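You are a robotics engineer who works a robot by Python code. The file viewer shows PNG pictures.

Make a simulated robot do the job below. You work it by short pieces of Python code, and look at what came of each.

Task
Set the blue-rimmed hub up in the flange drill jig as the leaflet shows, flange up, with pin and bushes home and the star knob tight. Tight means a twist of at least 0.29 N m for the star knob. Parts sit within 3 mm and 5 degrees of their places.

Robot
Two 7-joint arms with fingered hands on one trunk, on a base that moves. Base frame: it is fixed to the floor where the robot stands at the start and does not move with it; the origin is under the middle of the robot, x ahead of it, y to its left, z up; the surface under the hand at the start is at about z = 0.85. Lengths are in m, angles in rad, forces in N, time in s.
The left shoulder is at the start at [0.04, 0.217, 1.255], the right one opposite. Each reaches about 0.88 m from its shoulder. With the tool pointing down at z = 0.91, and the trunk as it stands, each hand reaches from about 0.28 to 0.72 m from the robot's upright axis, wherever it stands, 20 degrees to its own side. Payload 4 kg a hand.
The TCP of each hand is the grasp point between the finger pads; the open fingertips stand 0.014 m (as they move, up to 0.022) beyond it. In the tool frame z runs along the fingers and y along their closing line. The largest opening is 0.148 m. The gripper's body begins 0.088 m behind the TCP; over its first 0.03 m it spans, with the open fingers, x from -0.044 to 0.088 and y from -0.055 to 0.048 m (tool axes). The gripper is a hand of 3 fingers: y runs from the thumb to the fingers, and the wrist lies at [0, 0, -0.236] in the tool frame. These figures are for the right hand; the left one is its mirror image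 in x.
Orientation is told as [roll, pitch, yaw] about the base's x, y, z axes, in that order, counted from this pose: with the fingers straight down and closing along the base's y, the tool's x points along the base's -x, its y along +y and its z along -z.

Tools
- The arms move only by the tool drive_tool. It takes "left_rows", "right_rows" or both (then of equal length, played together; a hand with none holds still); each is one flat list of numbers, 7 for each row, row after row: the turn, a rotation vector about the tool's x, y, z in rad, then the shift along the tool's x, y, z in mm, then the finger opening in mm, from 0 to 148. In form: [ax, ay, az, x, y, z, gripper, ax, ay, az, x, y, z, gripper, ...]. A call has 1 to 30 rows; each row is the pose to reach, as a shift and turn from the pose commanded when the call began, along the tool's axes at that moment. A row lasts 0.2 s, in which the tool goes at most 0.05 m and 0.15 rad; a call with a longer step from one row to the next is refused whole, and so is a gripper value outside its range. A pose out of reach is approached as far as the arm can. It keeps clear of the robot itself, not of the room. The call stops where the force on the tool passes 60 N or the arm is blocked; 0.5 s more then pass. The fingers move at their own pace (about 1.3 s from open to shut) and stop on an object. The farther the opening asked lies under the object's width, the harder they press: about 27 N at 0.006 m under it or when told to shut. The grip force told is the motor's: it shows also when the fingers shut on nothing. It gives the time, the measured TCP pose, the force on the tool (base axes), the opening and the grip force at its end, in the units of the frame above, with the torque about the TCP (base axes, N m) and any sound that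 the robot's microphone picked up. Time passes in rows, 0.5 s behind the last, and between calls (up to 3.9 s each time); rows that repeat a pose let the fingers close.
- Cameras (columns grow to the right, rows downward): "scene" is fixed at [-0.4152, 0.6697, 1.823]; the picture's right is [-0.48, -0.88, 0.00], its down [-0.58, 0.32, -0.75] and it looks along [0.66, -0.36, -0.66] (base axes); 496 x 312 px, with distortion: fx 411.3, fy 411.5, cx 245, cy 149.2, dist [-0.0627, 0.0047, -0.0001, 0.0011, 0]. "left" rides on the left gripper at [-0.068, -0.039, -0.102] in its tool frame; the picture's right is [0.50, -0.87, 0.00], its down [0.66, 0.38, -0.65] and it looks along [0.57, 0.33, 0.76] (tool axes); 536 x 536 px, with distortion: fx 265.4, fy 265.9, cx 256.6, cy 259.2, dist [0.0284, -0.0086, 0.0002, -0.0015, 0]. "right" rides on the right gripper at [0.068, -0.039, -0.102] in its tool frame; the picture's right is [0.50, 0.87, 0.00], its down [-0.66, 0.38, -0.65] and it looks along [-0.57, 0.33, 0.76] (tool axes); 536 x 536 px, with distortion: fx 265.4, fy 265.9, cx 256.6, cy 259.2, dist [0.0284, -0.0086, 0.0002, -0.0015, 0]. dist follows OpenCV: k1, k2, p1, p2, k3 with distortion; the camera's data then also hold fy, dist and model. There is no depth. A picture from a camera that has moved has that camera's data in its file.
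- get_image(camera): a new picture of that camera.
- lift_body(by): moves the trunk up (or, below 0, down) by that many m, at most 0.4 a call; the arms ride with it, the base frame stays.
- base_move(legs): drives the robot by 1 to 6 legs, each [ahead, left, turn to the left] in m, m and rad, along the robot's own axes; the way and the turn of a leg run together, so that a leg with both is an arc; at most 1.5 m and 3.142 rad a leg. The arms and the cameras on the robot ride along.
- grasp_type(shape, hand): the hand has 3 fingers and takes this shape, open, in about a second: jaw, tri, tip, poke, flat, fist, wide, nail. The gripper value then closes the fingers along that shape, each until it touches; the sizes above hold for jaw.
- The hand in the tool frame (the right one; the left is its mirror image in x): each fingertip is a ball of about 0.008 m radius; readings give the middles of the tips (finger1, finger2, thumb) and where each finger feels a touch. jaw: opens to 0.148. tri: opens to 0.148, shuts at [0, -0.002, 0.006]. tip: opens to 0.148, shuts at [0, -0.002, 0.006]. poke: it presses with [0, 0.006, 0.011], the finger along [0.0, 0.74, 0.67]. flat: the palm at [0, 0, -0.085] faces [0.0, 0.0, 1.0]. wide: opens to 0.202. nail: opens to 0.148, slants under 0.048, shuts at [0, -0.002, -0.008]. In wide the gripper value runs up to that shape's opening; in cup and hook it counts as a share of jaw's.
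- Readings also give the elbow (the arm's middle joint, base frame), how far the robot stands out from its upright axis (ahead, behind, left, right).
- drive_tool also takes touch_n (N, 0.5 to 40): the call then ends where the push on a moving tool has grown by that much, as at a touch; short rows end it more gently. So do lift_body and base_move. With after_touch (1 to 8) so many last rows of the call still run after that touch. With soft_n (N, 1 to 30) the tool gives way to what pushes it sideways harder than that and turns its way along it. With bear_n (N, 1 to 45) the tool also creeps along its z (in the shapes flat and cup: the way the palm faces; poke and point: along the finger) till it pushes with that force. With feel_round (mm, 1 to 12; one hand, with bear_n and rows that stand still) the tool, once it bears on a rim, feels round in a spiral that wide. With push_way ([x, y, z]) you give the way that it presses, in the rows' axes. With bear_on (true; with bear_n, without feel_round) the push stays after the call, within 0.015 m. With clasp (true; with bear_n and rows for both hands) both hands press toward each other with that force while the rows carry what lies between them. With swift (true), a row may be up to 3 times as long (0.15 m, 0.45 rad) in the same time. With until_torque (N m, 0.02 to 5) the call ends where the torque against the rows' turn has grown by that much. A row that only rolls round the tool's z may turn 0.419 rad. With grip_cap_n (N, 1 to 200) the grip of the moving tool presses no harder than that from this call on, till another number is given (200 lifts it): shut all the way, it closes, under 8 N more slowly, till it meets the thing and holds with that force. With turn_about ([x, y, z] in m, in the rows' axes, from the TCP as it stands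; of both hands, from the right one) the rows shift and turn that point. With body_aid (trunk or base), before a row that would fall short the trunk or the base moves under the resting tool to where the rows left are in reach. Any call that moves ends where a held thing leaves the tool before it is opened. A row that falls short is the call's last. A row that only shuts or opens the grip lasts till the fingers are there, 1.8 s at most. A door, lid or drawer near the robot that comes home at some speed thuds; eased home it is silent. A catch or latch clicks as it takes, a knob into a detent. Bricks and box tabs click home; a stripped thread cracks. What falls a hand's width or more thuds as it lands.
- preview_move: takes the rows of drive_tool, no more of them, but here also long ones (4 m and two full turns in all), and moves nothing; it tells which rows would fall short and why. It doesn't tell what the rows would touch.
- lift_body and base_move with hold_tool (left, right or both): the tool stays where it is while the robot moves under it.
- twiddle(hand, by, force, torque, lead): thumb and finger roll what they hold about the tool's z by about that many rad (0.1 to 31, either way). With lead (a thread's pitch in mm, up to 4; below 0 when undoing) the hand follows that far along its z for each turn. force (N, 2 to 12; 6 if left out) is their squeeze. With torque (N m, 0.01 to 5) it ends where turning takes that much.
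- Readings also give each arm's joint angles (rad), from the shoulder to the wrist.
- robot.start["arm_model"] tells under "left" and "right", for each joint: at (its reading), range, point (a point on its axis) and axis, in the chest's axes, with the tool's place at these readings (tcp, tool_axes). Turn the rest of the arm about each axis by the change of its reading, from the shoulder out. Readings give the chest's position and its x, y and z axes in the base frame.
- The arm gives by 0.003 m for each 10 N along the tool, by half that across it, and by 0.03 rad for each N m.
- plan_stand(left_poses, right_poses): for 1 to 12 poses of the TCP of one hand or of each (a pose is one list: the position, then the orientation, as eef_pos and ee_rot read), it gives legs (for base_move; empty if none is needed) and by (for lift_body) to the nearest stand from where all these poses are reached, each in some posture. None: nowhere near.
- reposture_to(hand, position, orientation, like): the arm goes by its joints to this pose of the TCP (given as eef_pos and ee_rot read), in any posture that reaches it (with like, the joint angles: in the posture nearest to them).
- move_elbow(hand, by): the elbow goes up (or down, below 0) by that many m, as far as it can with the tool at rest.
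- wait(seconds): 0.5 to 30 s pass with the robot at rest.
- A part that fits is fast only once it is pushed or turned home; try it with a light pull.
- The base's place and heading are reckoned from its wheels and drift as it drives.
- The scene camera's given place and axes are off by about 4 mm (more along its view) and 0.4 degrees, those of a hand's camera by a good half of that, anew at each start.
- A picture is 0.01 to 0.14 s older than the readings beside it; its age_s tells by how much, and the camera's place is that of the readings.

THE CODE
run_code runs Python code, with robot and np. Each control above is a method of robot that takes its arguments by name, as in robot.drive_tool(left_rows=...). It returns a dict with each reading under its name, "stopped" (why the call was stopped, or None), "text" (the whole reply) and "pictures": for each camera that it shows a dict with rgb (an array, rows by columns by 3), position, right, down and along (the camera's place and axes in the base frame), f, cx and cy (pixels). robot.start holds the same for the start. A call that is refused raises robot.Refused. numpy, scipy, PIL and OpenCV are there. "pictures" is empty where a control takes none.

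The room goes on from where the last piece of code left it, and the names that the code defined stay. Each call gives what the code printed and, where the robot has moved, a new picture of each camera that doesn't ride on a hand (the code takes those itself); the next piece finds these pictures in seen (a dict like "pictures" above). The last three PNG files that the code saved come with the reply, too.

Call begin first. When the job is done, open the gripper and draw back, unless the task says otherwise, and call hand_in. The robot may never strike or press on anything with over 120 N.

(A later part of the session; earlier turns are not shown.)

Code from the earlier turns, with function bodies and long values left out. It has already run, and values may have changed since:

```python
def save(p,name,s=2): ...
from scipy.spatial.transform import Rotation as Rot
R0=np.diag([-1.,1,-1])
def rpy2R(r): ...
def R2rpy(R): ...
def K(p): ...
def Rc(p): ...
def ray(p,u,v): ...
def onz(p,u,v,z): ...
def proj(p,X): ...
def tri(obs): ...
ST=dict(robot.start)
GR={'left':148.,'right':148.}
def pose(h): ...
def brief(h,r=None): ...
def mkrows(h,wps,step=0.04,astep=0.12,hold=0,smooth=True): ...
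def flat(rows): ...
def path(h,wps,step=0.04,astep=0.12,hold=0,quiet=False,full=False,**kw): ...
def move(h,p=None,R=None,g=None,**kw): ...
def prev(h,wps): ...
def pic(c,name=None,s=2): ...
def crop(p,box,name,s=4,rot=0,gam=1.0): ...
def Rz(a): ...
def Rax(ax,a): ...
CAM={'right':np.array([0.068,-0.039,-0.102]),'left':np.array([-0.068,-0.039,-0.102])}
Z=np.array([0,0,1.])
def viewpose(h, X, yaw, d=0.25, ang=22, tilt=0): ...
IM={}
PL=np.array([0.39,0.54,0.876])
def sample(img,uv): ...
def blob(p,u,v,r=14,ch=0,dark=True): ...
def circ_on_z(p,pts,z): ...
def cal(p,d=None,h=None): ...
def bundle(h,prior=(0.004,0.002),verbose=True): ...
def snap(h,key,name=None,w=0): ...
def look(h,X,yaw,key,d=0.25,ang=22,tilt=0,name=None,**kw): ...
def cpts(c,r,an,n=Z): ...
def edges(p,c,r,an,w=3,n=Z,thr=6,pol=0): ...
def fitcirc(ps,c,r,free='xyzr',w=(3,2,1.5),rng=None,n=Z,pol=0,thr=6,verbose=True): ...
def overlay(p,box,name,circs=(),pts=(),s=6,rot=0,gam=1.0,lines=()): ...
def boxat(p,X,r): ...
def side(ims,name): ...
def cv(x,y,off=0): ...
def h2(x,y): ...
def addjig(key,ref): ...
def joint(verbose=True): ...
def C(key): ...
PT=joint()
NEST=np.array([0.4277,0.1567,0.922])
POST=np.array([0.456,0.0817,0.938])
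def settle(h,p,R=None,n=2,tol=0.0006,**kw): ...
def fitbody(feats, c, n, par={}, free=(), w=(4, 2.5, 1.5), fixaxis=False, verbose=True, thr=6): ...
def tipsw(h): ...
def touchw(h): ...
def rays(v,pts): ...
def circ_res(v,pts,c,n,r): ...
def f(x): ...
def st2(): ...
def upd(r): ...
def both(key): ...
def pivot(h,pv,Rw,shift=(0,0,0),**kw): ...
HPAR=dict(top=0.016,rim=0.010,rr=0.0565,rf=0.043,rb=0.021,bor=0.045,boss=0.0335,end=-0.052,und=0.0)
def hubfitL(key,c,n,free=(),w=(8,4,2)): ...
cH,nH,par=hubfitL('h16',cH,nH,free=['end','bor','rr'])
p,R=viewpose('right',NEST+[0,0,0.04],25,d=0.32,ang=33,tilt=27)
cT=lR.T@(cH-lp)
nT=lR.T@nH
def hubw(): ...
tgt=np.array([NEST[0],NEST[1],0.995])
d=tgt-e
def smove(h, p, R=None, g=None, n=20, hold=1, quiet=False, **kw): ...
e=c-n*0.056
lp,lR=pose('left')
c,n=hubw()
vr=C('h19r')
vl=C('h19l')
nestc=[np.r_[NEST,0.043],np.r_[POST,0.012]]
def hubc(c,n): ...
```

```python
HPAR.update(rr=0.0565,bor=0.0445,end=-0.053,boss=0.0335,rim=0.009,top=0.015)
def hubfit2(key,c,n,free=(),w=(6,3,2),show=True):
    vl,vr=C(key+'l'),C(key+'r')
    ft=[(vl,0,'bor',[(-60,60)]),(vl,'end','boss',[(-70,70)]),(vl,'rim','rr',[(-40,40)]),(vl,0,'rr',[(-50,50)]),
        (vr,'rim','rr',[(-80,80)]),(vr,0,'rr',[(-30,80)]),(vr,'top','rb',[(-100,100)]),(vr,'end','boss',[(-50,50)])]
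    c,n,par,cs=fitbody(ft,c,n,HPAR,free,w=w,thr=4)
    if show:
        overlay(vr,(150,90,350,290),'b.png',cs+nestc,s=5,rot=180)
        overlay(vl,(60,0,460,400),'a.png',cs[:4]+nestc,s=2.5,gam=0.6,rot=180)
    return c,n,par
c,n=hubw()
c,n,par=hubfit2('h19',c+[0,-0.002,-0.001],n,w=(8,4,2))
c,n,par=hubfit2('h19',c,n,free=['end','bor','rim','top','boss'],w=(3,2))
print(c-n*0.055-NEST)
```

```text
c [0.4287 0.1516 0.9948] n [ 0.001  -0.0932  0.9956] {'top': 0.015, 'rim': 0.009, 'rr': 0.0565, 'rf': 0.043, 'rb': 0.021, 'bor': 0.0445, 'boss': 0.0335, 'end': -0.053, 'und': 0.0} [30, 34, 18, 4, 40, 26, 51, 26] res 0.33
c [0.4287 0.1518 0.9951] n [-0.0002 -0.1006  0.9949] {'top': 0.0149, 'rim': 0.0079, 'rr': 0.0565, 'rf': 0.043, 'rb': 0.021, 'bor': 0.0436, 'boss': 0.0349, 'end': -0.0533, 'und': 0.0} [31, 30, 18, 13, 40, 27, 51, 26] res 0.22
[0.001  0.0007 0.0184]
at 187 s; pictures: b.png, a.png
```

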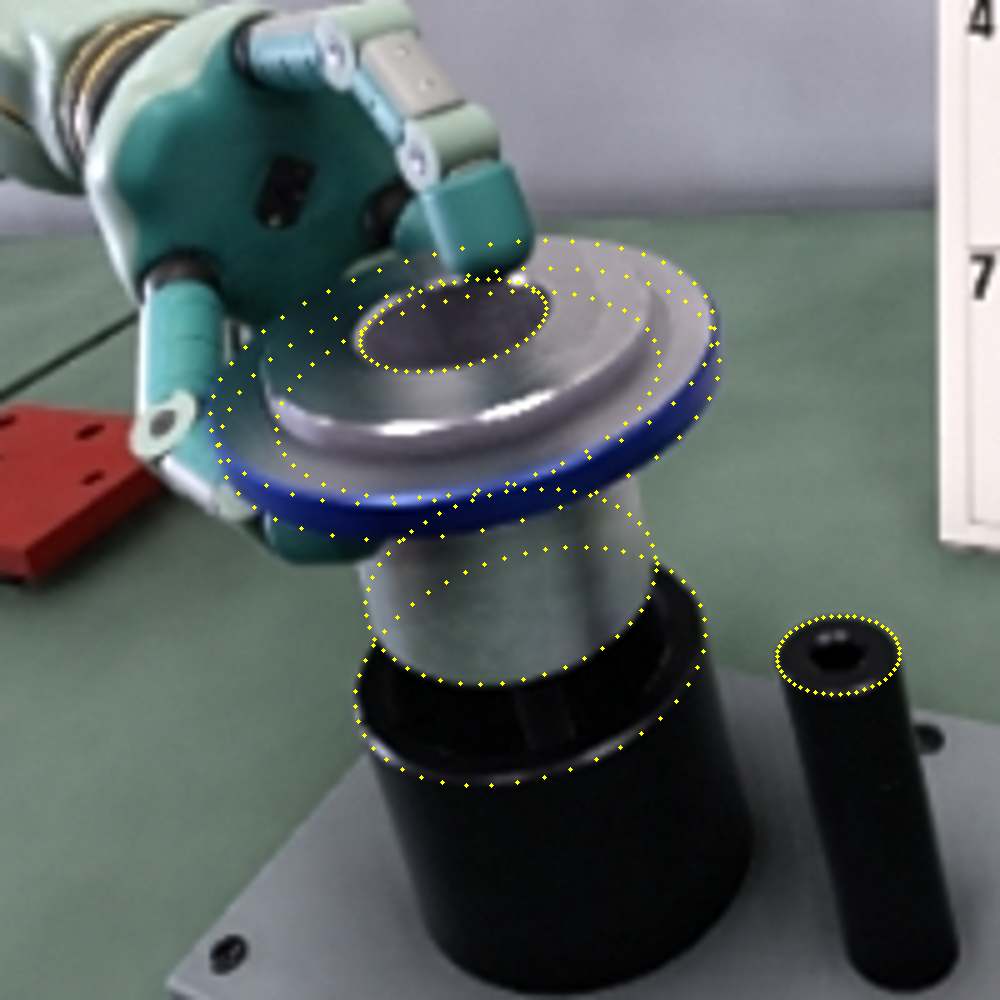

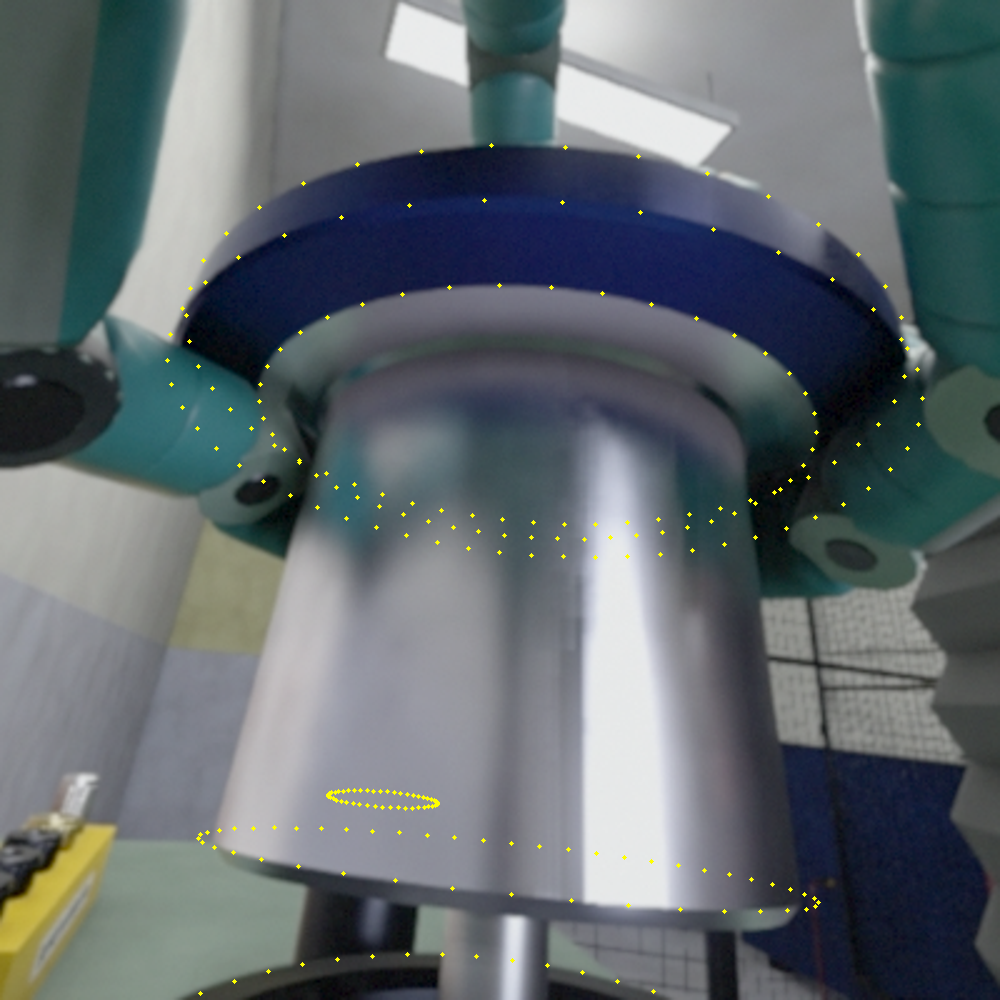

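```python
c=c+[0,-0.0005,0]
lp,lR=pose('left'); cT=lR.T@(c-lp); nT=lR.T@n
def align(n):
    ax=np.cross(n,Z); s=np.linalg.norm(ax); return Rot.from_rotvec(ax/s*np.arcsin(s)).as_matrix() if s>1e-9 else np.eye(3)
def hubgo(zend,frac=1.0,**kw):
    c,n=hubw(); e=c-n*0.055; lp,lR=pose('left'); A=align(n)
    return smove('left',np.array([NEST[0],NEST[1],zend])+A@(lp-e),A@lR,**kw)
hubgo(0.928,n=10,hold=2,touch_n=5)
upd(robot.wait(seconds=0.7)); st2()
snap('left','h20l'); snap('right','h20r')
HPAR.update(rim=0.008,top=0.015,bor=0.044,boss=0.034)
c,n=hubw(); print(c,n)
c,n,par=hubfit2('h20',c,n,w=(5,3,2)); print(c-n*0.055-NEST)
```

```text
left t 189.1 pos [0.4301 0.1474 1.0025] rot [1.341 0.952 2.949] F [0.4, 0.6, -17.0] T [-0.13, -0.06, 0.01] w 0.0613 gf 13.7 stop: None
left t 189.8 pos [0.43   0.1473 1.0026] rot [1.341 0.952 2.949] F [-0.1, 0.1, -17.2] T [-0.14, -0.08, 0.01] w 0.0613 gf 14.3 stop: None
   meanF [-0.1, -0.05, -17.72] tips [[-0.0425, 0.0203, 0.0057], [0.0141, 0.0079, -0.0002], [-0.0007, -0.04, 0.0055]] touch [[-0.039, 0.0191, 0.0038], None, [0.0001, -0.0361, 0.0047]]
right t 189.8 pos [0.356  0.0134 1.079 ] rot [ 0.554 -0.36   0.26 ] F [0.0, 1.5, -0.8] T [0.02, 0.0, 0.01] w 0.1479 gf 0.1 stop: None
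   meanF [-0.06, 0.19, -0.36] tips [[0.0709, 0.0415, 0.006], [-0.0712, 0.0413, 0.0058], [0.0, -0.0822, 0.0061]] touch None
[0.4268 0.1558 0.9834] [ 0.0045 -0.0022  1.    ]
c [0.4263 0.1571 0.9826] n [0.0016 0.0062 1.    ] {'top': 0.015, 'rim': 0.008, 'rr': 0.0565, 'rf': 0.043, 'rb': 0.021, 'bor': 0.044, 'boss': 0.034, 'end': -0.053, 'und': 0.0} [31, 30, 20, 14, 37, 28, 51, 26] res 0.42
[-0.0015  0.0001  0.0056]
at 190 s; pictures: scene, b.png, a.png
```

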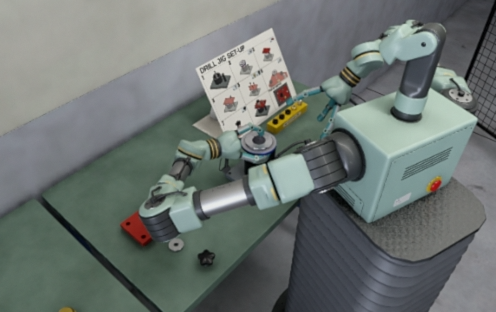

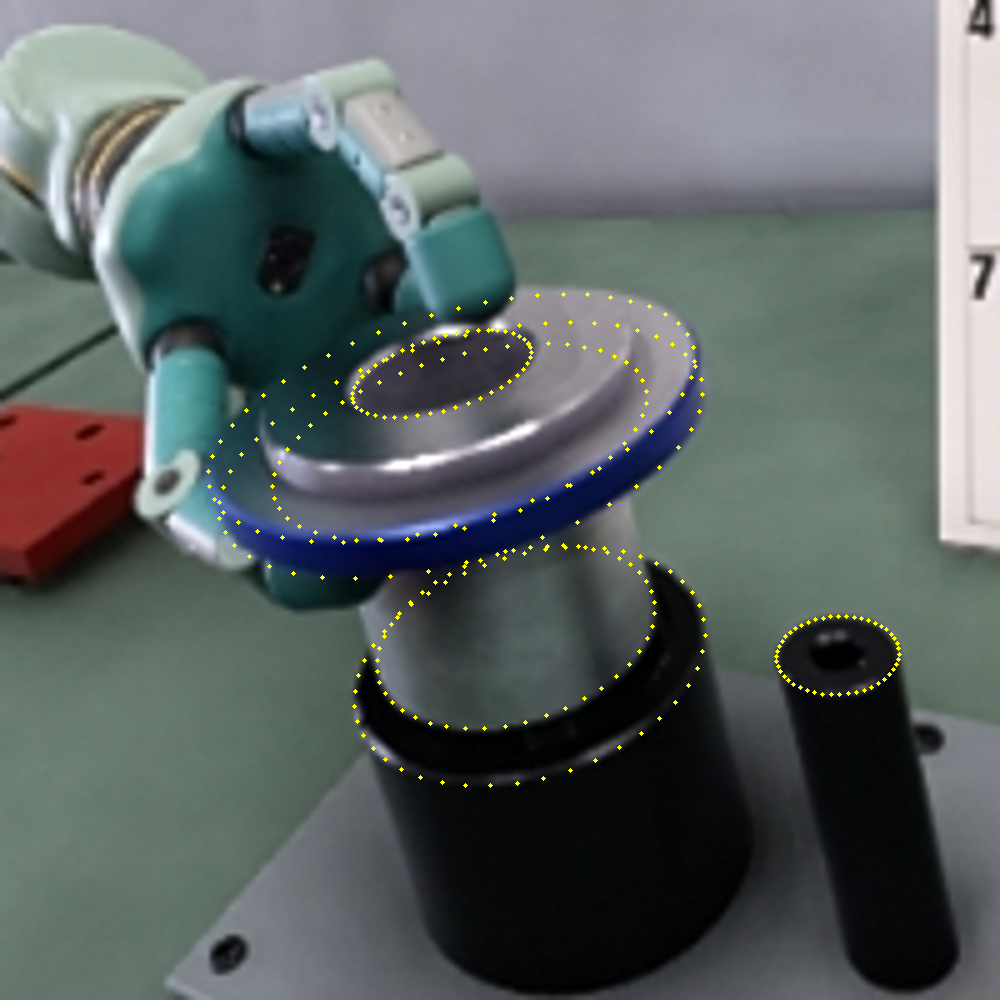

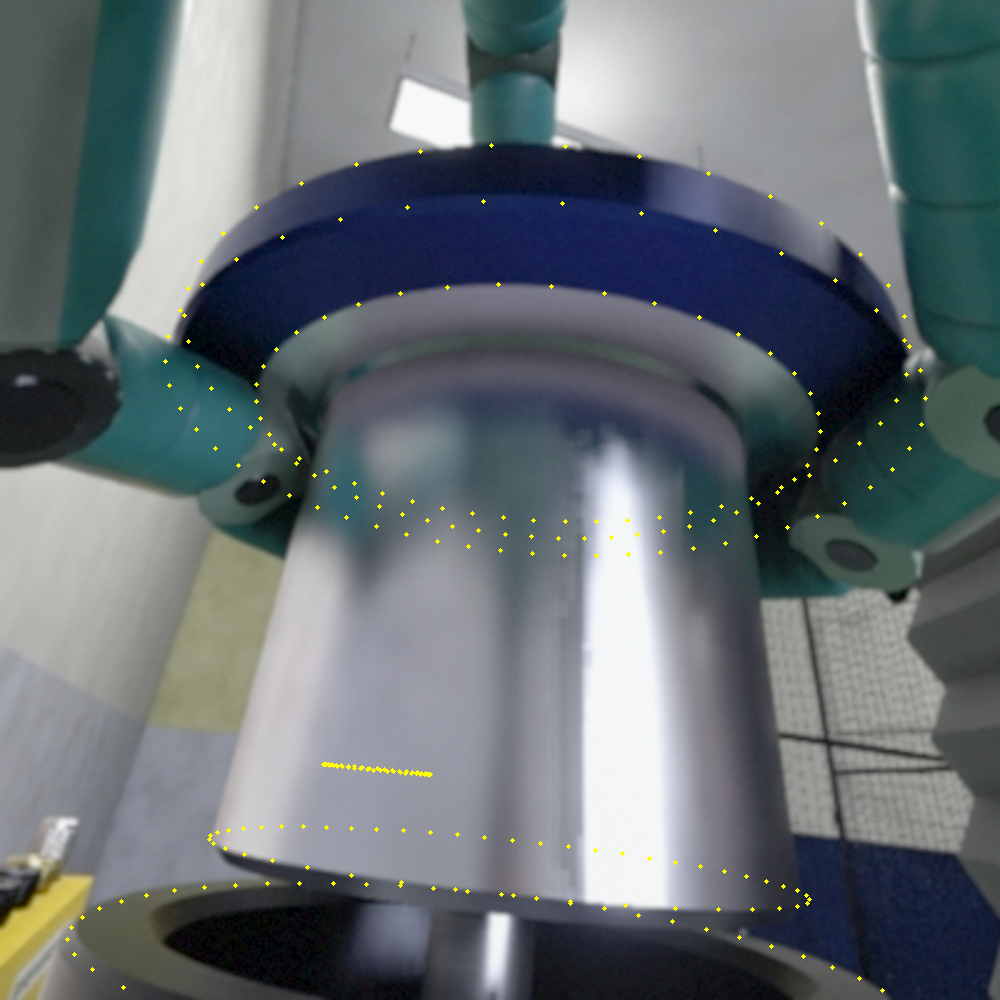

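```python
lp,lR=pose('left')
move('left',lp+[0.001,0,0],hold=1,quiet=True)
lp,lR=pose('left')
r=move('left',lp+[0,0,-0.033],step=0.002,touch_n=7,hold=2); st2(); print(ST['left_elbow'])
snap('left','h21l'); snap('right','h21r')
overlay(C('h21r'),(150,90,350,290),'b.png',nestc,s=5,rot=180)
overlay(C('h21l'),(60,0,460,400),'a.png',nestc,s=2.5,gam=0.6,rot=180)
```

```text
left t 194.4 pos [0.4307 0.1474 0.9693] rot [1.338 0.955 2.948] F [0.8, 1.7, -17.5] T [-0.09, -0.13, -0.02] w 0.0613 gf 14.3 stop: None
left t 194.4 pos [0.4307 0.1474 0.9693] rot [1.338 0.955 2.948] F [0.8, 1.7, -17.5] T [-0.09, -0.13, -0.02] w 0.0613 gf 14.3 stop: None
   meanF [1.1, 0.97, -17.14] tips [[-0.0425, 0.0203, 0.0057], [0.0141, 0.0079, -0.0002], [-0.0007, -0.04, 0.0055]] touch [[-0.0385, 0.0193, 0.0042], None, [-0.0002, -0.0359, 0.0048]]
right t 194.4 pos [0.356  0.0135 1.0789] rot [ 0.554 -0.36   0.26 ] F [0.0, 0.2, -1.2] T [-0.05, 0.01, -0.03] w 0.1479 gf 0.2 stop: None
   meanF [0.04, 0.54, -0.18] tips [[0.0709, 0.0415, 0.006], [-0.0712, 0.0413, 0.0058], [0.0, -0.0822, 0.0061]] touch None
[0.199, 0.5302, 1.0753]
at 194 s; pictures: scene, b.png, a.png
```

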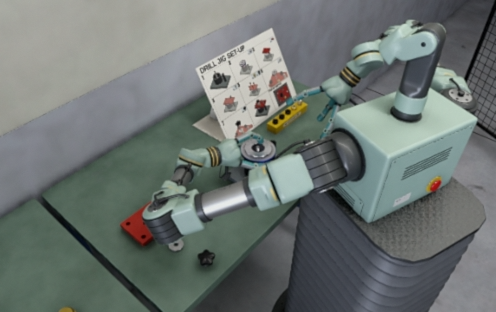

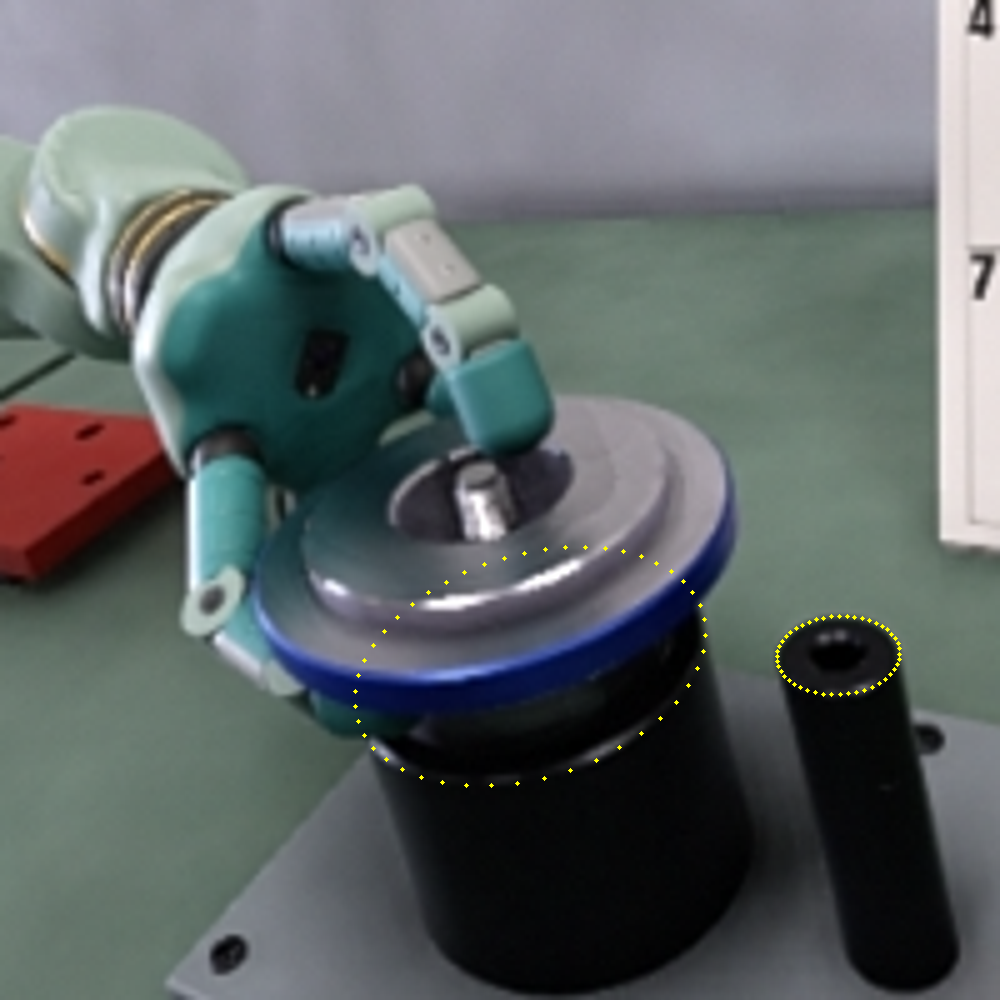

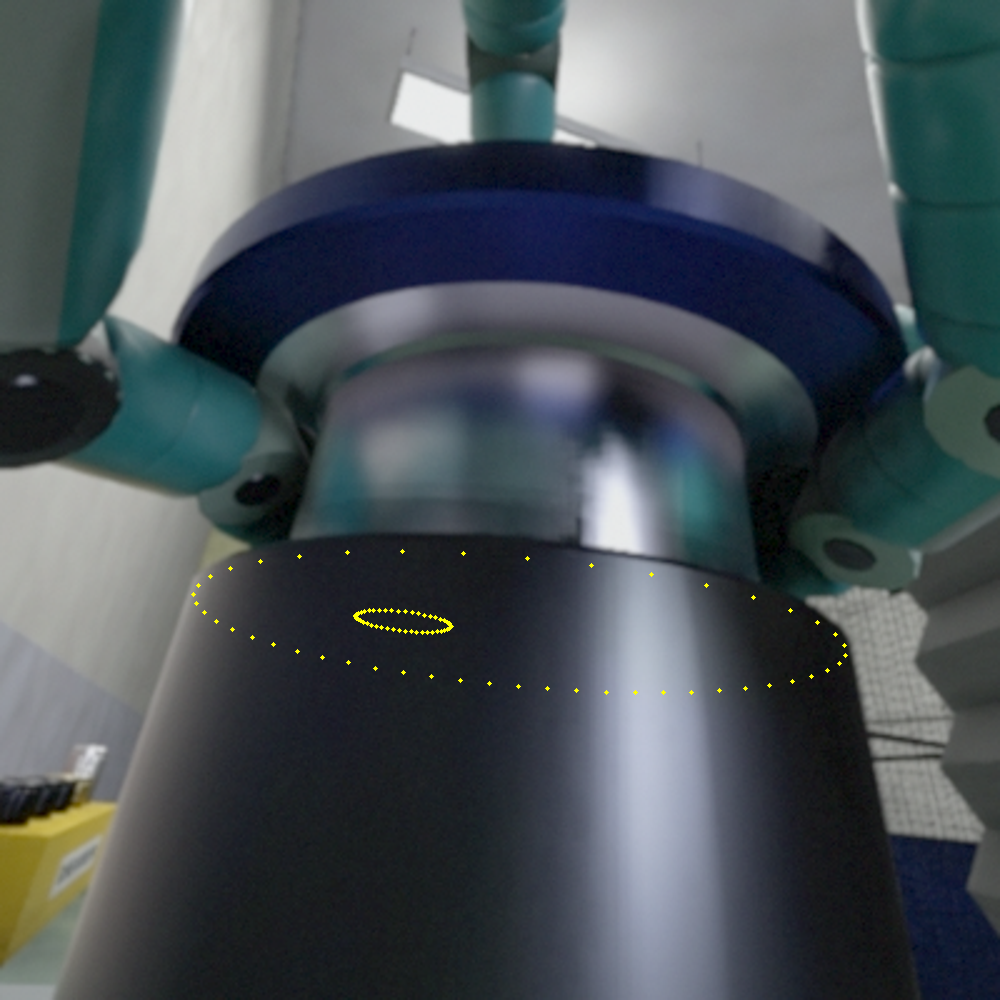

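```python
move('left',g=80,hold=2); print(ST['left_fingertips'])
lp,lR=pose('left'); move('left',lp+[0,0,-0.005],step=0.002,touch_n=7,hold=1)
for g in [95,110,122,134,148]:
    move('left',g=g,hold=2); print(ST['left_fingertips'],[l for l in ST['text'].split('\n') if 'sound' in l or 'heard' in l])
snap('left','h22l'); snap('right','h22r')
overlay(C('h22r'),(150,90,350,290),'b.png',nestc,s=5,rot=180)
overlay(C('h22l'),(0,0,536,400),'a.png',nestc,s=2,gam=0.6,rot=180)
```

```text
left t 196.8 pos [0.4291 0.1484 0.9677] rot [1.352 0.953 2.957] F [-2.3, 0.9, -9.1] T [-0.18, 0.04, -0.02] w 0.0786 gf 1.4 stop: None
[[-0.0503, 0.0209, 0.0051], [0.0283, 0.0168, 0.0045], [0.0004, -0.0502, 0.0057]]
left t 198.2 pos [0.4299 0.1477 0.9628] rot [1.349 0.956 2.957] F [-1.3, 2.5, -9.4] T [-0.18, 0.04, -0.03] w 0.0815 gf 2.8 stop: None
left t 200.8 pos [0.4272 0.1462 0.9599] rot [1.376 0.926 2.977] F [-3.5, 0.6, -9.1] T [-0.26, 0.72, 0.07] w 0.0913 gf 3.4 stop: None
[[-0.0572, 0.0335, 0.0065], [0.0282, 0.0172, 0.0038], [0.0002, -0.0595, 0.005]] []
left t 203.3 pos [0.4257 0.1466 0.9582] rot [1.409 0.896 3.007] F [-2.6, 1.7, -2.3] T [-0.16, 0.51, 0.0] w 0.1114 gf 11.6 stop: None
[[-0.0563, 0.0331, 0.0057], [0.0521, 0.0306, 0.006], [-0.0001, -0.0646, 0.0059]] []
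left t 205.1 pos [0.4265 0.1469 0.9594] rot [1.399 0.908 2.999] F [1.4, 1.4, -3.4] T [-0.07, 0.15, 0.02] w 0.1211 gf 0.0 stop: None
[[-0.0593, 0.035, 0.0057], [0.0557, 0.032, 0.0065], [-0.0001, -0.0713, 0.0054]] []
left t 207.1 pos [0.4267 0.1468 0.9594] rot [1.397 0.908 2.994] F [0.0, 0.8, 0.4] T [0.02, -0.01, -0.03] w 0.1349 gf 0.0 stop: None
[[-0.0648, 0.0376, 0.0058], [0.0649, 0.0373, 0.0058], [-0.0002, -0.0756, 0.0061]] []
left t 208.3 pos [0.4278 0.146  0.9595] rot [1.397 0.908 2.994] F [0.6, 0.7, 0.8] T [0.0, -0.01, 0.01] w 0.1471 gf 0.0 stop: None
[[-0.0711, 0.0407, 0.0058], [0.0713, 0.0409, 0.0056], [-0.0001, -0.0824, 0.0064]] []
at 208 s; pictures: scene, b.png, a.png
```

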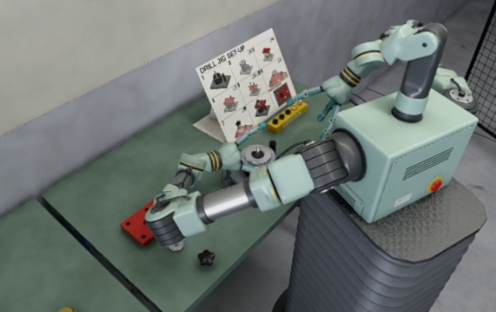

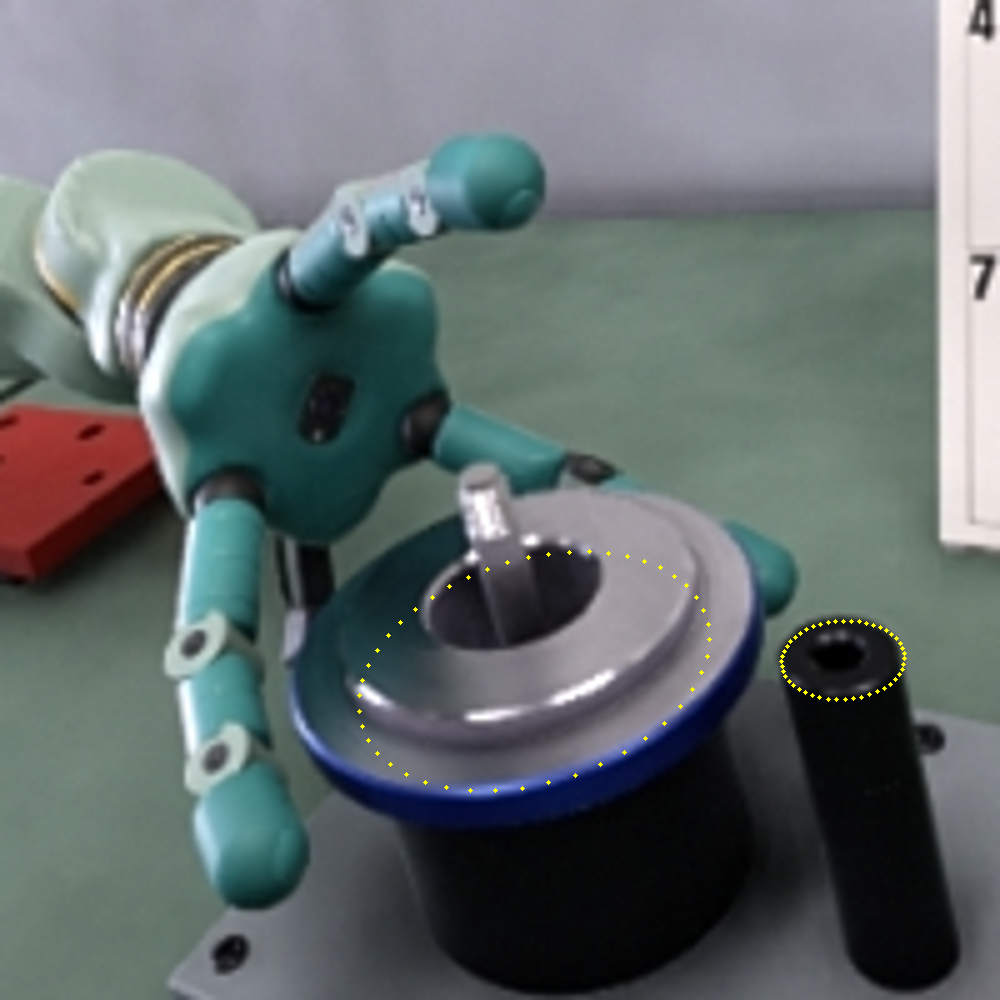

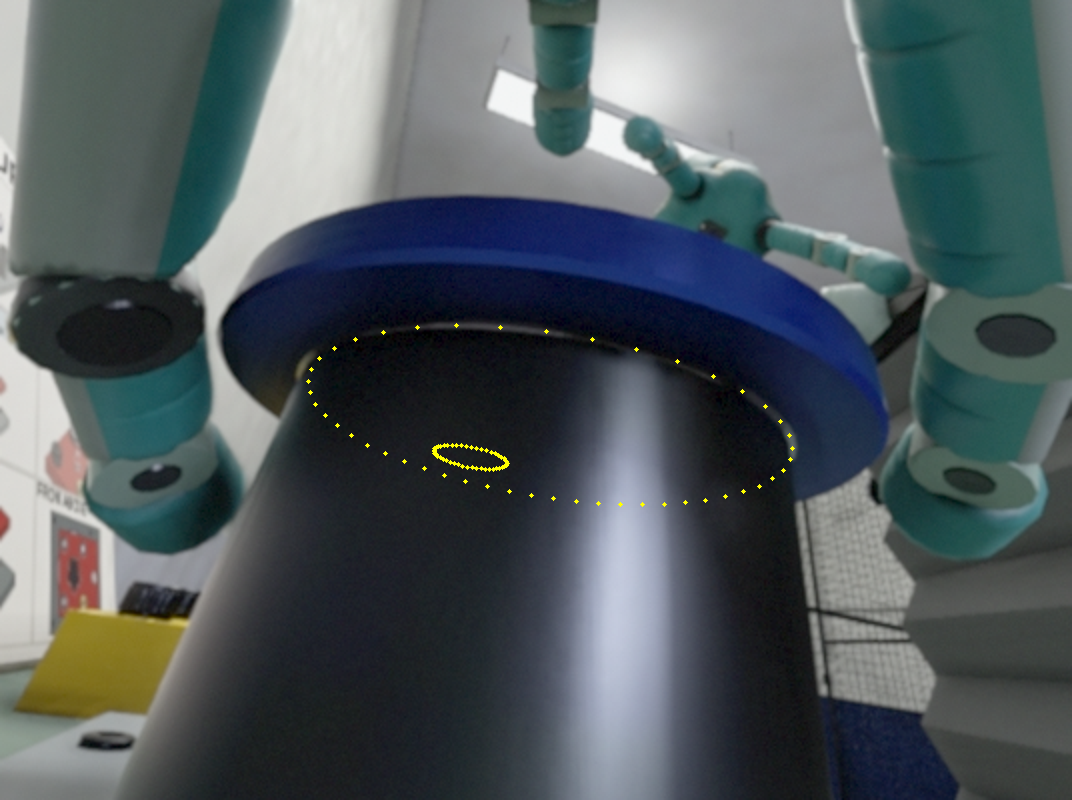

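```python
lp,lR=pose('left')
r=path('left',[(lp+[0,0.03,0.008],lR,None),(lp+[0,0.085,0.03],lR,None)],step=0.008,touch_n=5)
if not r['stopped']:
    path('left',[([0.45,0.27,1.06],lR,None),([0.47,0.36,1.06],Rz(120)@R0,None)],step=0.025,astep=0.1,hold=1)
crop(IM['h18r'],(290,130,420,220),'a.png',10,180,gam=0.7)
print(ST['left_joint angles'])
p,R=viewpose('left',PL-[0,0,0.01],-50,d=0.27,ang=30,tilt=48); print(p,R[:,2],p+R@CAM['left'])
prev('left',[([0.47,0.36,1.06],Rz(30)@R0,None),([0.47,0.36,1.06],Rz(-50)@R0,None),(p,R,None)])
```

```text
left t 212.4 pos [0.431  0.232  0.9949] rot [1.395 0.908 2.994] F [-0.4, 0.5, -0.2] T [-0.01, -0.03, 0.02] w 0.1471 gf 0.1 stop: None
left t 216.8 pos [0.469  0.3603 1.0607] rot [-0.005  0.002  2.093] F [0.0, 1.0, 0.1] T [-0.01, -0.03, -0.03] w 0.1471 gf 0.0 stop: None
[1.651, 1.121, -1.379, 1.908, -2.274, 2.265, 0.51]
[0.4134 0.4062 0.9121] [-0.129   0.7319 -0.6691] [0.4359 0.2799 0.9221]
every row is in reach
left fingertips at the last pose, as now bent (base frame): [[0.487, 0.396, 0.877], [0.403, 0.465, 0.968], [0.347, 0.371, 0.877]]
at 217 s; pictures: scene, a.png
```

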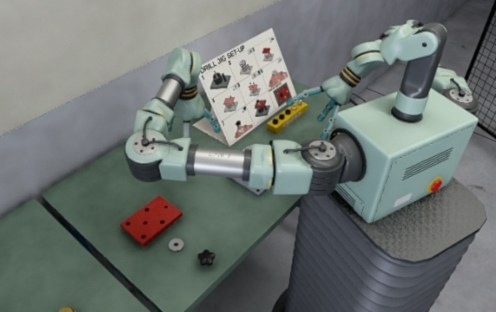

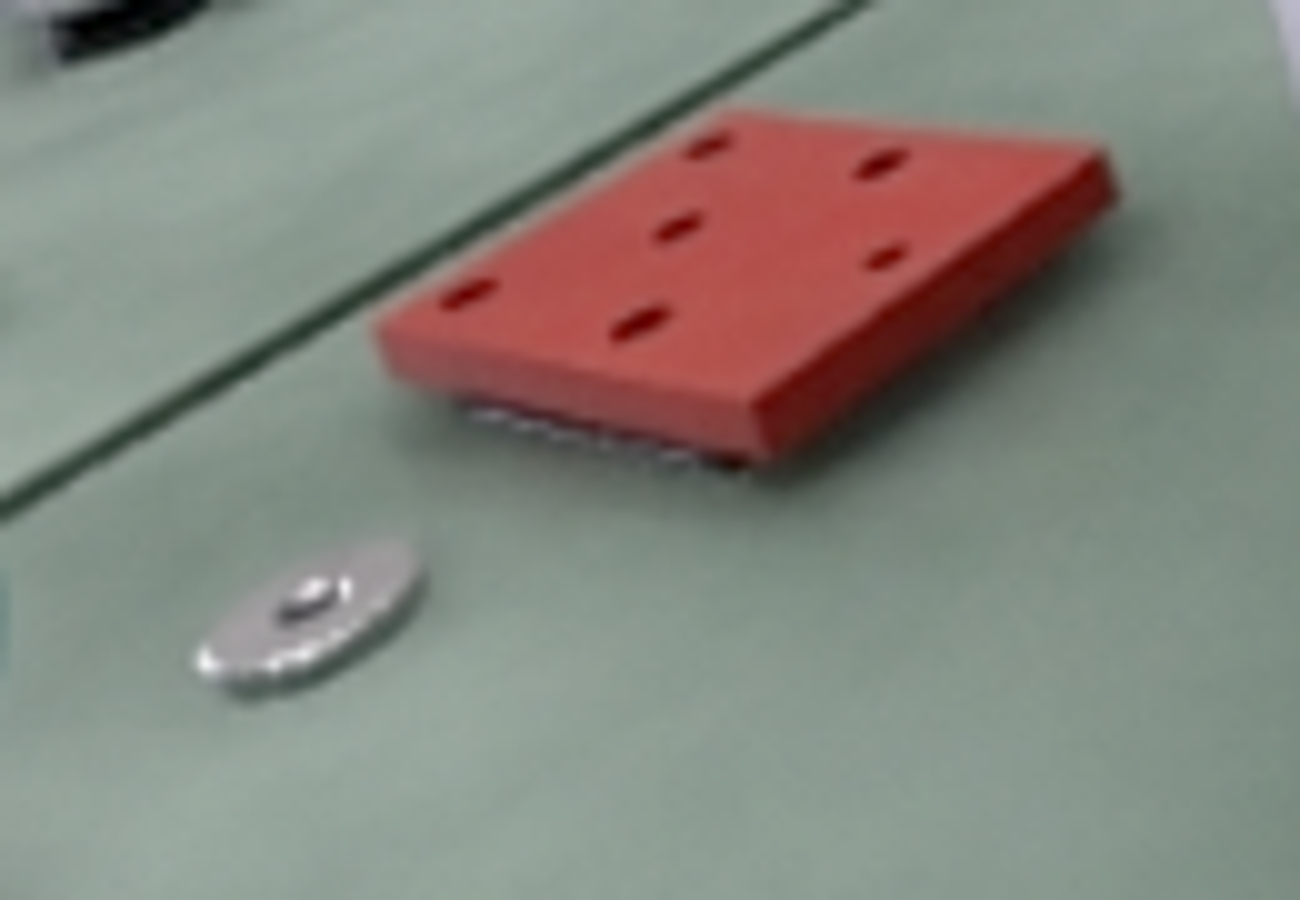

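```python
p=p+[0,0,0.025]
path('left',[([0.47,0.36,1.06],Rz(30)@R0,None),([0.45,0.39,1.04],Rz(-50)@R0,None)],step=0.03,astep=0.12,quiet=True)
move('left',p,R,step=0.015,astep=0.08,hold=1,touch_n=6)
snap('left','pl5',w=0.7); crop(IM['pl5'],(130,130,400,290),'a.png',5,180,gam=0.55)
```

```text
left t 227.4 pos [0.4144 0.4071 0.9383] rot [ 0.514  0.702 -0.682] F [0.8, -0.5, -0.6] T [0.02, 0.0, -0.01] w 0.1471 gf 0.0 stop: None
at 228 s; pictures: scene, a.png
```

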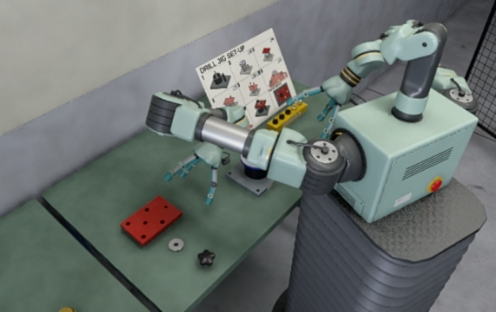

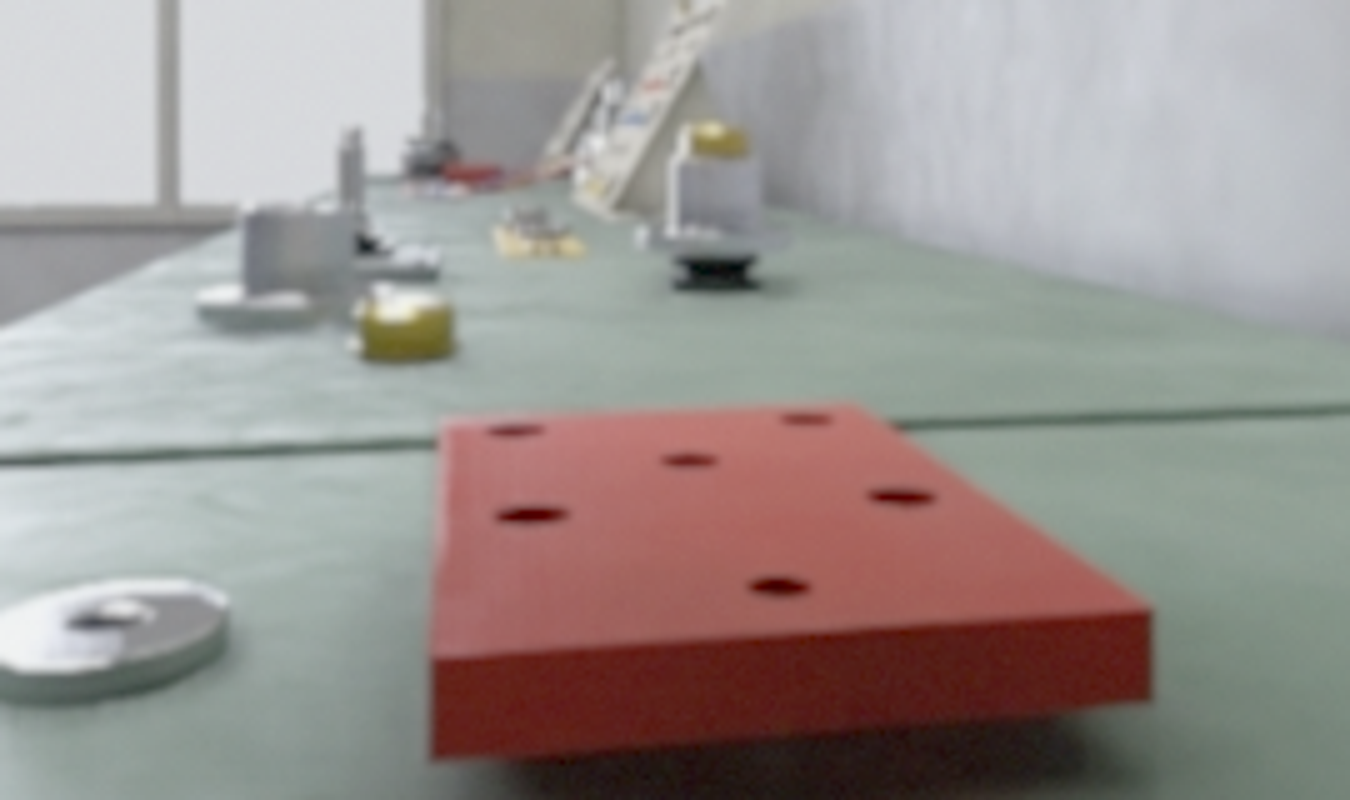

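```python
move('left',[0.42,0.42,1.02],Rz(-40)@R0,step=0.02,astep=0.1,quiet=True)
eP=PT['pc']-PT['ppin']; eP[2]=0; eP/=np.linalg.norm(eP); azP=np.degrees(np.arctan2(eP[1],eP[0])); print(azP)
eJ=NEST-POST; eJ[2]=0; eJ/=np.linalg.norm(eJ); azJ=np.degrees(np.arctan2(eJ[1],eJ[0])); print(azJ)
gp=PT['pc']-0.009*eP; RP=Rz(azP+90)@R0
path('left',[([0.41,0.48,1.0],Rz(80)@R0,148)],step=0.03,astep=0.13,quiet=True)
path('left',[([gp[0],gp[1],0.97],RP,148),([gp[0],gp[1],0.92],RP,148)],step=0.02,astep=0.13,hold=1)
settle('left',np.array([gp[0],gp[1],0.905]),RP)
snap('left','pl6',w=0.5); print(ST['left_joint angles'])
pcs=[np.r_[PT['p'+k],0.0065] for k in 'ABCDc']+[np.r_[PT['ppin'],0.0045]]
overlay(C('pl6'),(0,0,536,536),'a.png',pcs,s=2)
```

```text
110.69302128028403
110.67316301721601
left t 239.0 pos [0.3843 0.5497 0.9184] rot [-0.005 -0.001 -2.781] F [-0.2, 0.2, 0.6] T [0.01, 0.0, -0.01] w 0.1471 gf 0.0 stop: None
left t 240.9 pos [0.385  0.5488 0.9054] rot [-0.003 -0.001 -2.781] F [0.5, -0.3, -0.1] T [-0.05, 0.02, -0.01] w 0.1471 gf 0.0 stop: None
[1.365, 1.539, -1.574, 1.772, -2.115, 1.635, 1.679]
at 241 s; pictures: scene, a.png
```

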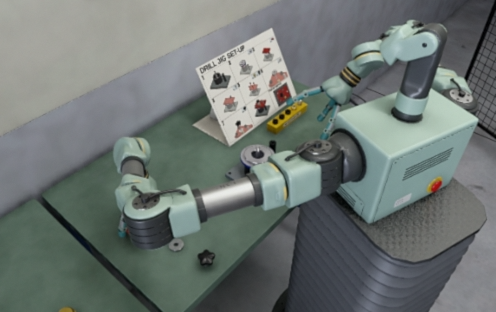

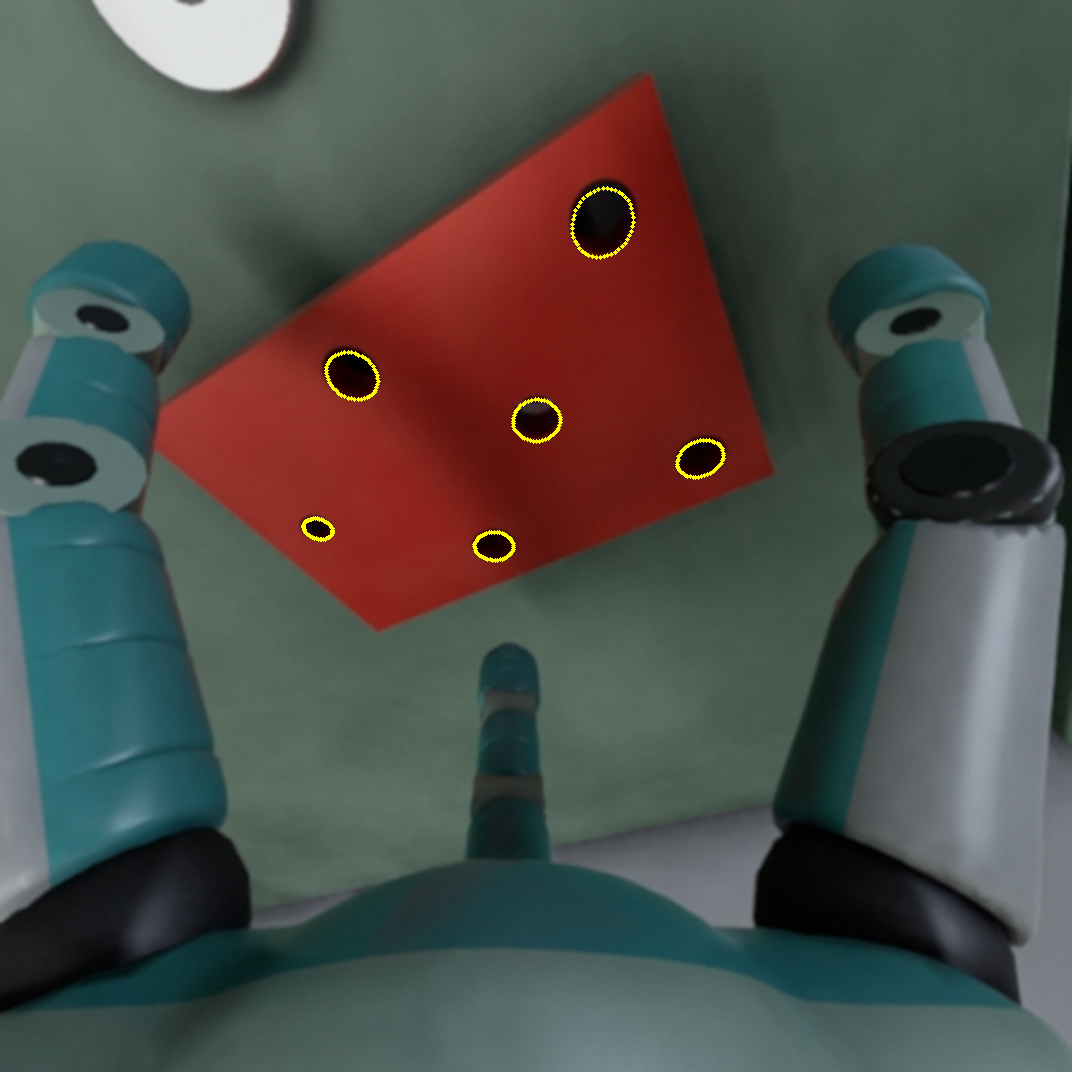

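```python
tp=np.array([gp[0],gp[1],0.8730])
r=move('left',tp,RP,step=0.006,touch_n=4)
assert not r['stopped']
settle('left',tp,RP)
move('left',g=130,quiet=True,grip_cap_n=200)
r=move('left',g=105,hold=3); print(ST['left_fingertips'],ST.get('left_touch'))
snap('left','pl7')
assert not r['stopped']
lp,lR=pose('left'); r=move('left',lp+[0,0,0.006],lR,step=0.002,hold=3); print(ST['left_fingertips'],ST.get('left_touch'),ST.get('left_mean force'))
snap('left','pl8',w=1.5); brief('left'); print(ST['left_fingertips'],ST.get('left_touch'))
side([overlay(C(k),(0,0,536,400),None,pcs,s=1.6) for k in ['pl7','pl8']],'a.png')
```

```text
left t 243.2 pos [0.3848 0.5507 0.8731] rot [ 0.004  0.002 -2.78 ] F [0.1, 0.0, 0.8] T [-0.02, 0.0, 0.03] w 0.1471 gf 0.2 stop: None
left t 245.3 pos [0.3848 0.5481 0.8721] rot [-0.002  0.006 -2.781] F [0.2, -0.4, 0.4] T [0.01, 0.03, -0.01] w 0.1471 gf 0.1 stop: None
left t 248.2 pos [0.3851 0.5483 0.8733] rot [-0.004  0.007 -2.78 ] F [-1.3, 2.1, 1.8] T [0.03, -0.01, -0.01] w 0.1155 gf 27.2 stop: None
[[-0.057, 0.0309, 0.0068], [0.0564, 0.0314, 0.0069], [-0.0001, -0.0656, 0.0067]] [[-0.0522, 0.0312, 0.0068], [0.0516, 0.0316, 0.0075], [0.0005, -0.0602, 0.0052]]
left t 249.5 pos [0.3872 0.5486 0.8761] rot [-0.005  0.006 -2.779] F [0.3, 0.2, -6.6] T [0.05, 0.05, -0.01] w 0.1148 gf 26.7 stop: None
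[[-0.0568, 0.0316, 0.0071], [0.0564, 0.0314, 0.0069], [-0.0001, -0.0639, 0.0069]] [[-0.0515, 0.0321, 0.0067], [0.0519, 0.0317, 0.0074], [-0.0003, -0.0588, 0.0063]] [-0.04, -0.23, -5.57]
left t 251.0 pos [0.3872 0.5487 0.8761] rot [-0.005  0.006 -2.779] F [-0.5, 0.3, -4.7] T [0.08, 0.03, 0.01] w 0.1152 gf 27.2 stop: None
[[-0.0568, 0.0316, 0.0071], [0.0554, 0.0313, 0.0076], [0.0006, -0.0635, 0.0072]] [[-0.053, 0.0319, 0.0072], [0.0513, 0.0322, 0.0071], [0.0002, -0.0585, 0.0065]]
at 251 s; pictures: scene, a.png
```

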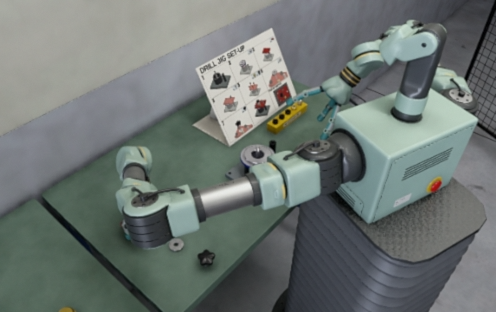

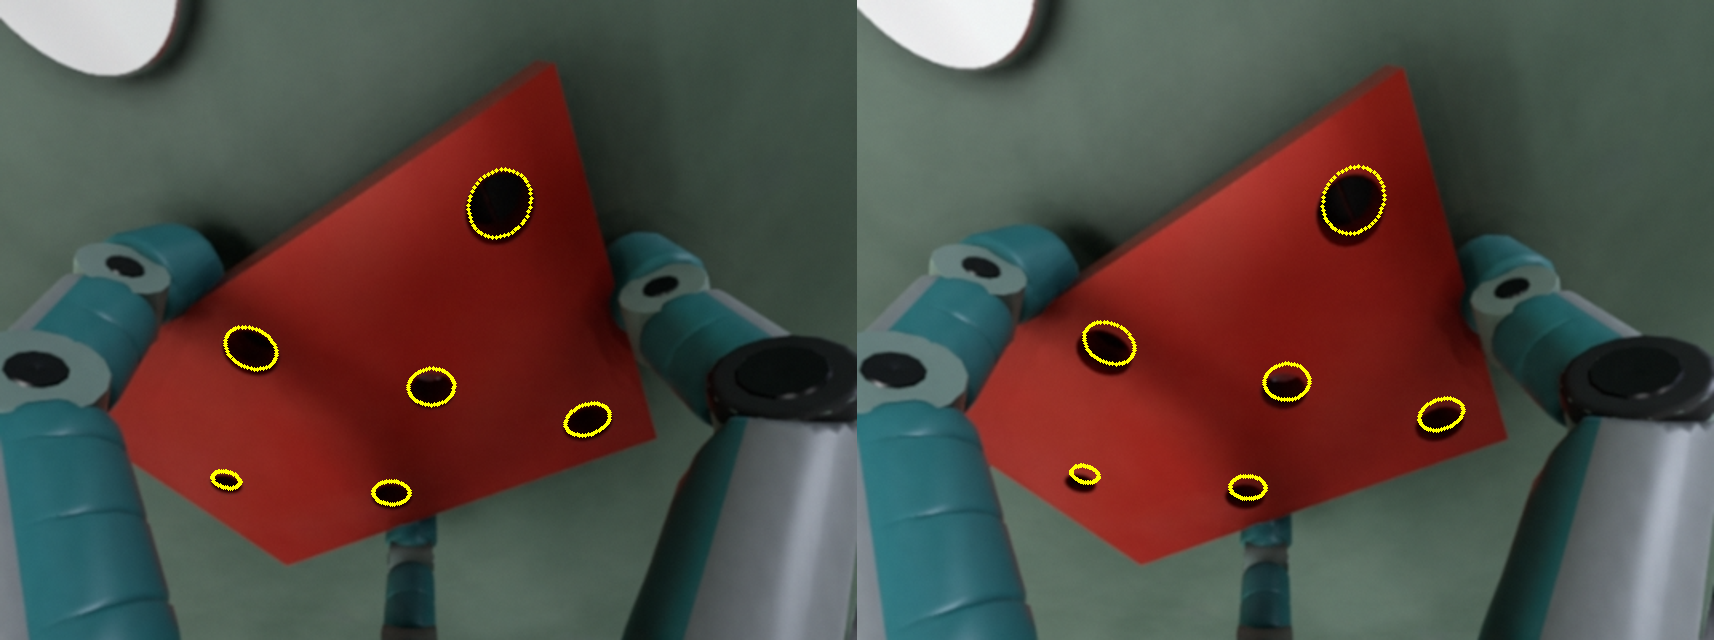

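```python
lp,lR=pose('left'); r=smove('left',lp+[0,0,0.04],RP,n=8,hold=2); print(ST['left_fingertips'],ST.get('left_mean force'))
assert not r['stopped'] and ST['left_mean force'][2]>-8
r=smove('left',[0.42,0.45,1.03],RP,n=12,hold=0)
assert not r['stopped']
r=smove('left',[0.43,0.27,1.05],RP,n=12,hold=2); print(ST['left_fingertips'],ST.get('left_mean force'))
snap('left','pl9',w=0.5); snap('right','pl9r')
overlay(C('pl9'),(0,0,536,400),'a.png',s=1.6); crop(IM['pl9r'],(240,140,440,330),'b.png',5,180,gam=0.7)
```

```text
left t 253.2 pos [0.3852 0.549  0.9175] rot [ 0.    -0.001 -2.78 ] F [-0.2, 0.0, -5.5] T [0.08, 0.04, -0.01] w 0.1152 gf 26.7 stop: None
[[-0.0568, 0.0316, 0.0071], [0.0554, 0.0313, 0.0076], [0.0006, -0.0635, 0.0072]] [-0.04, -0.26, -4.89]
left t 255.9 pos [0.4207 0.4497 1.0313] rot [-0.001 -0.001 -2.781] F [-0.2, 0.3, -5.5] T [0.07, 0.03, 0.0] w 0.1152 gf 26.9 stop: None
left t 258.8 pos [0.4295 0.2704 1.0505] rot [ 0.007 -0.002 -2.78 ] F [1.0, 0.0, -5.1] T [0.13, 0.04, 0.01] w 0.1151 gf 27.1 stop: None
[[-0.0564, 0.0334, 0.0071], [0.0554, 0.0313, 0.0076], [0.0006, -0.0635, 0.0072]] [0.26, 0.02, -5.93]
at 259 s; pictures: scene, a.png, b.png
```

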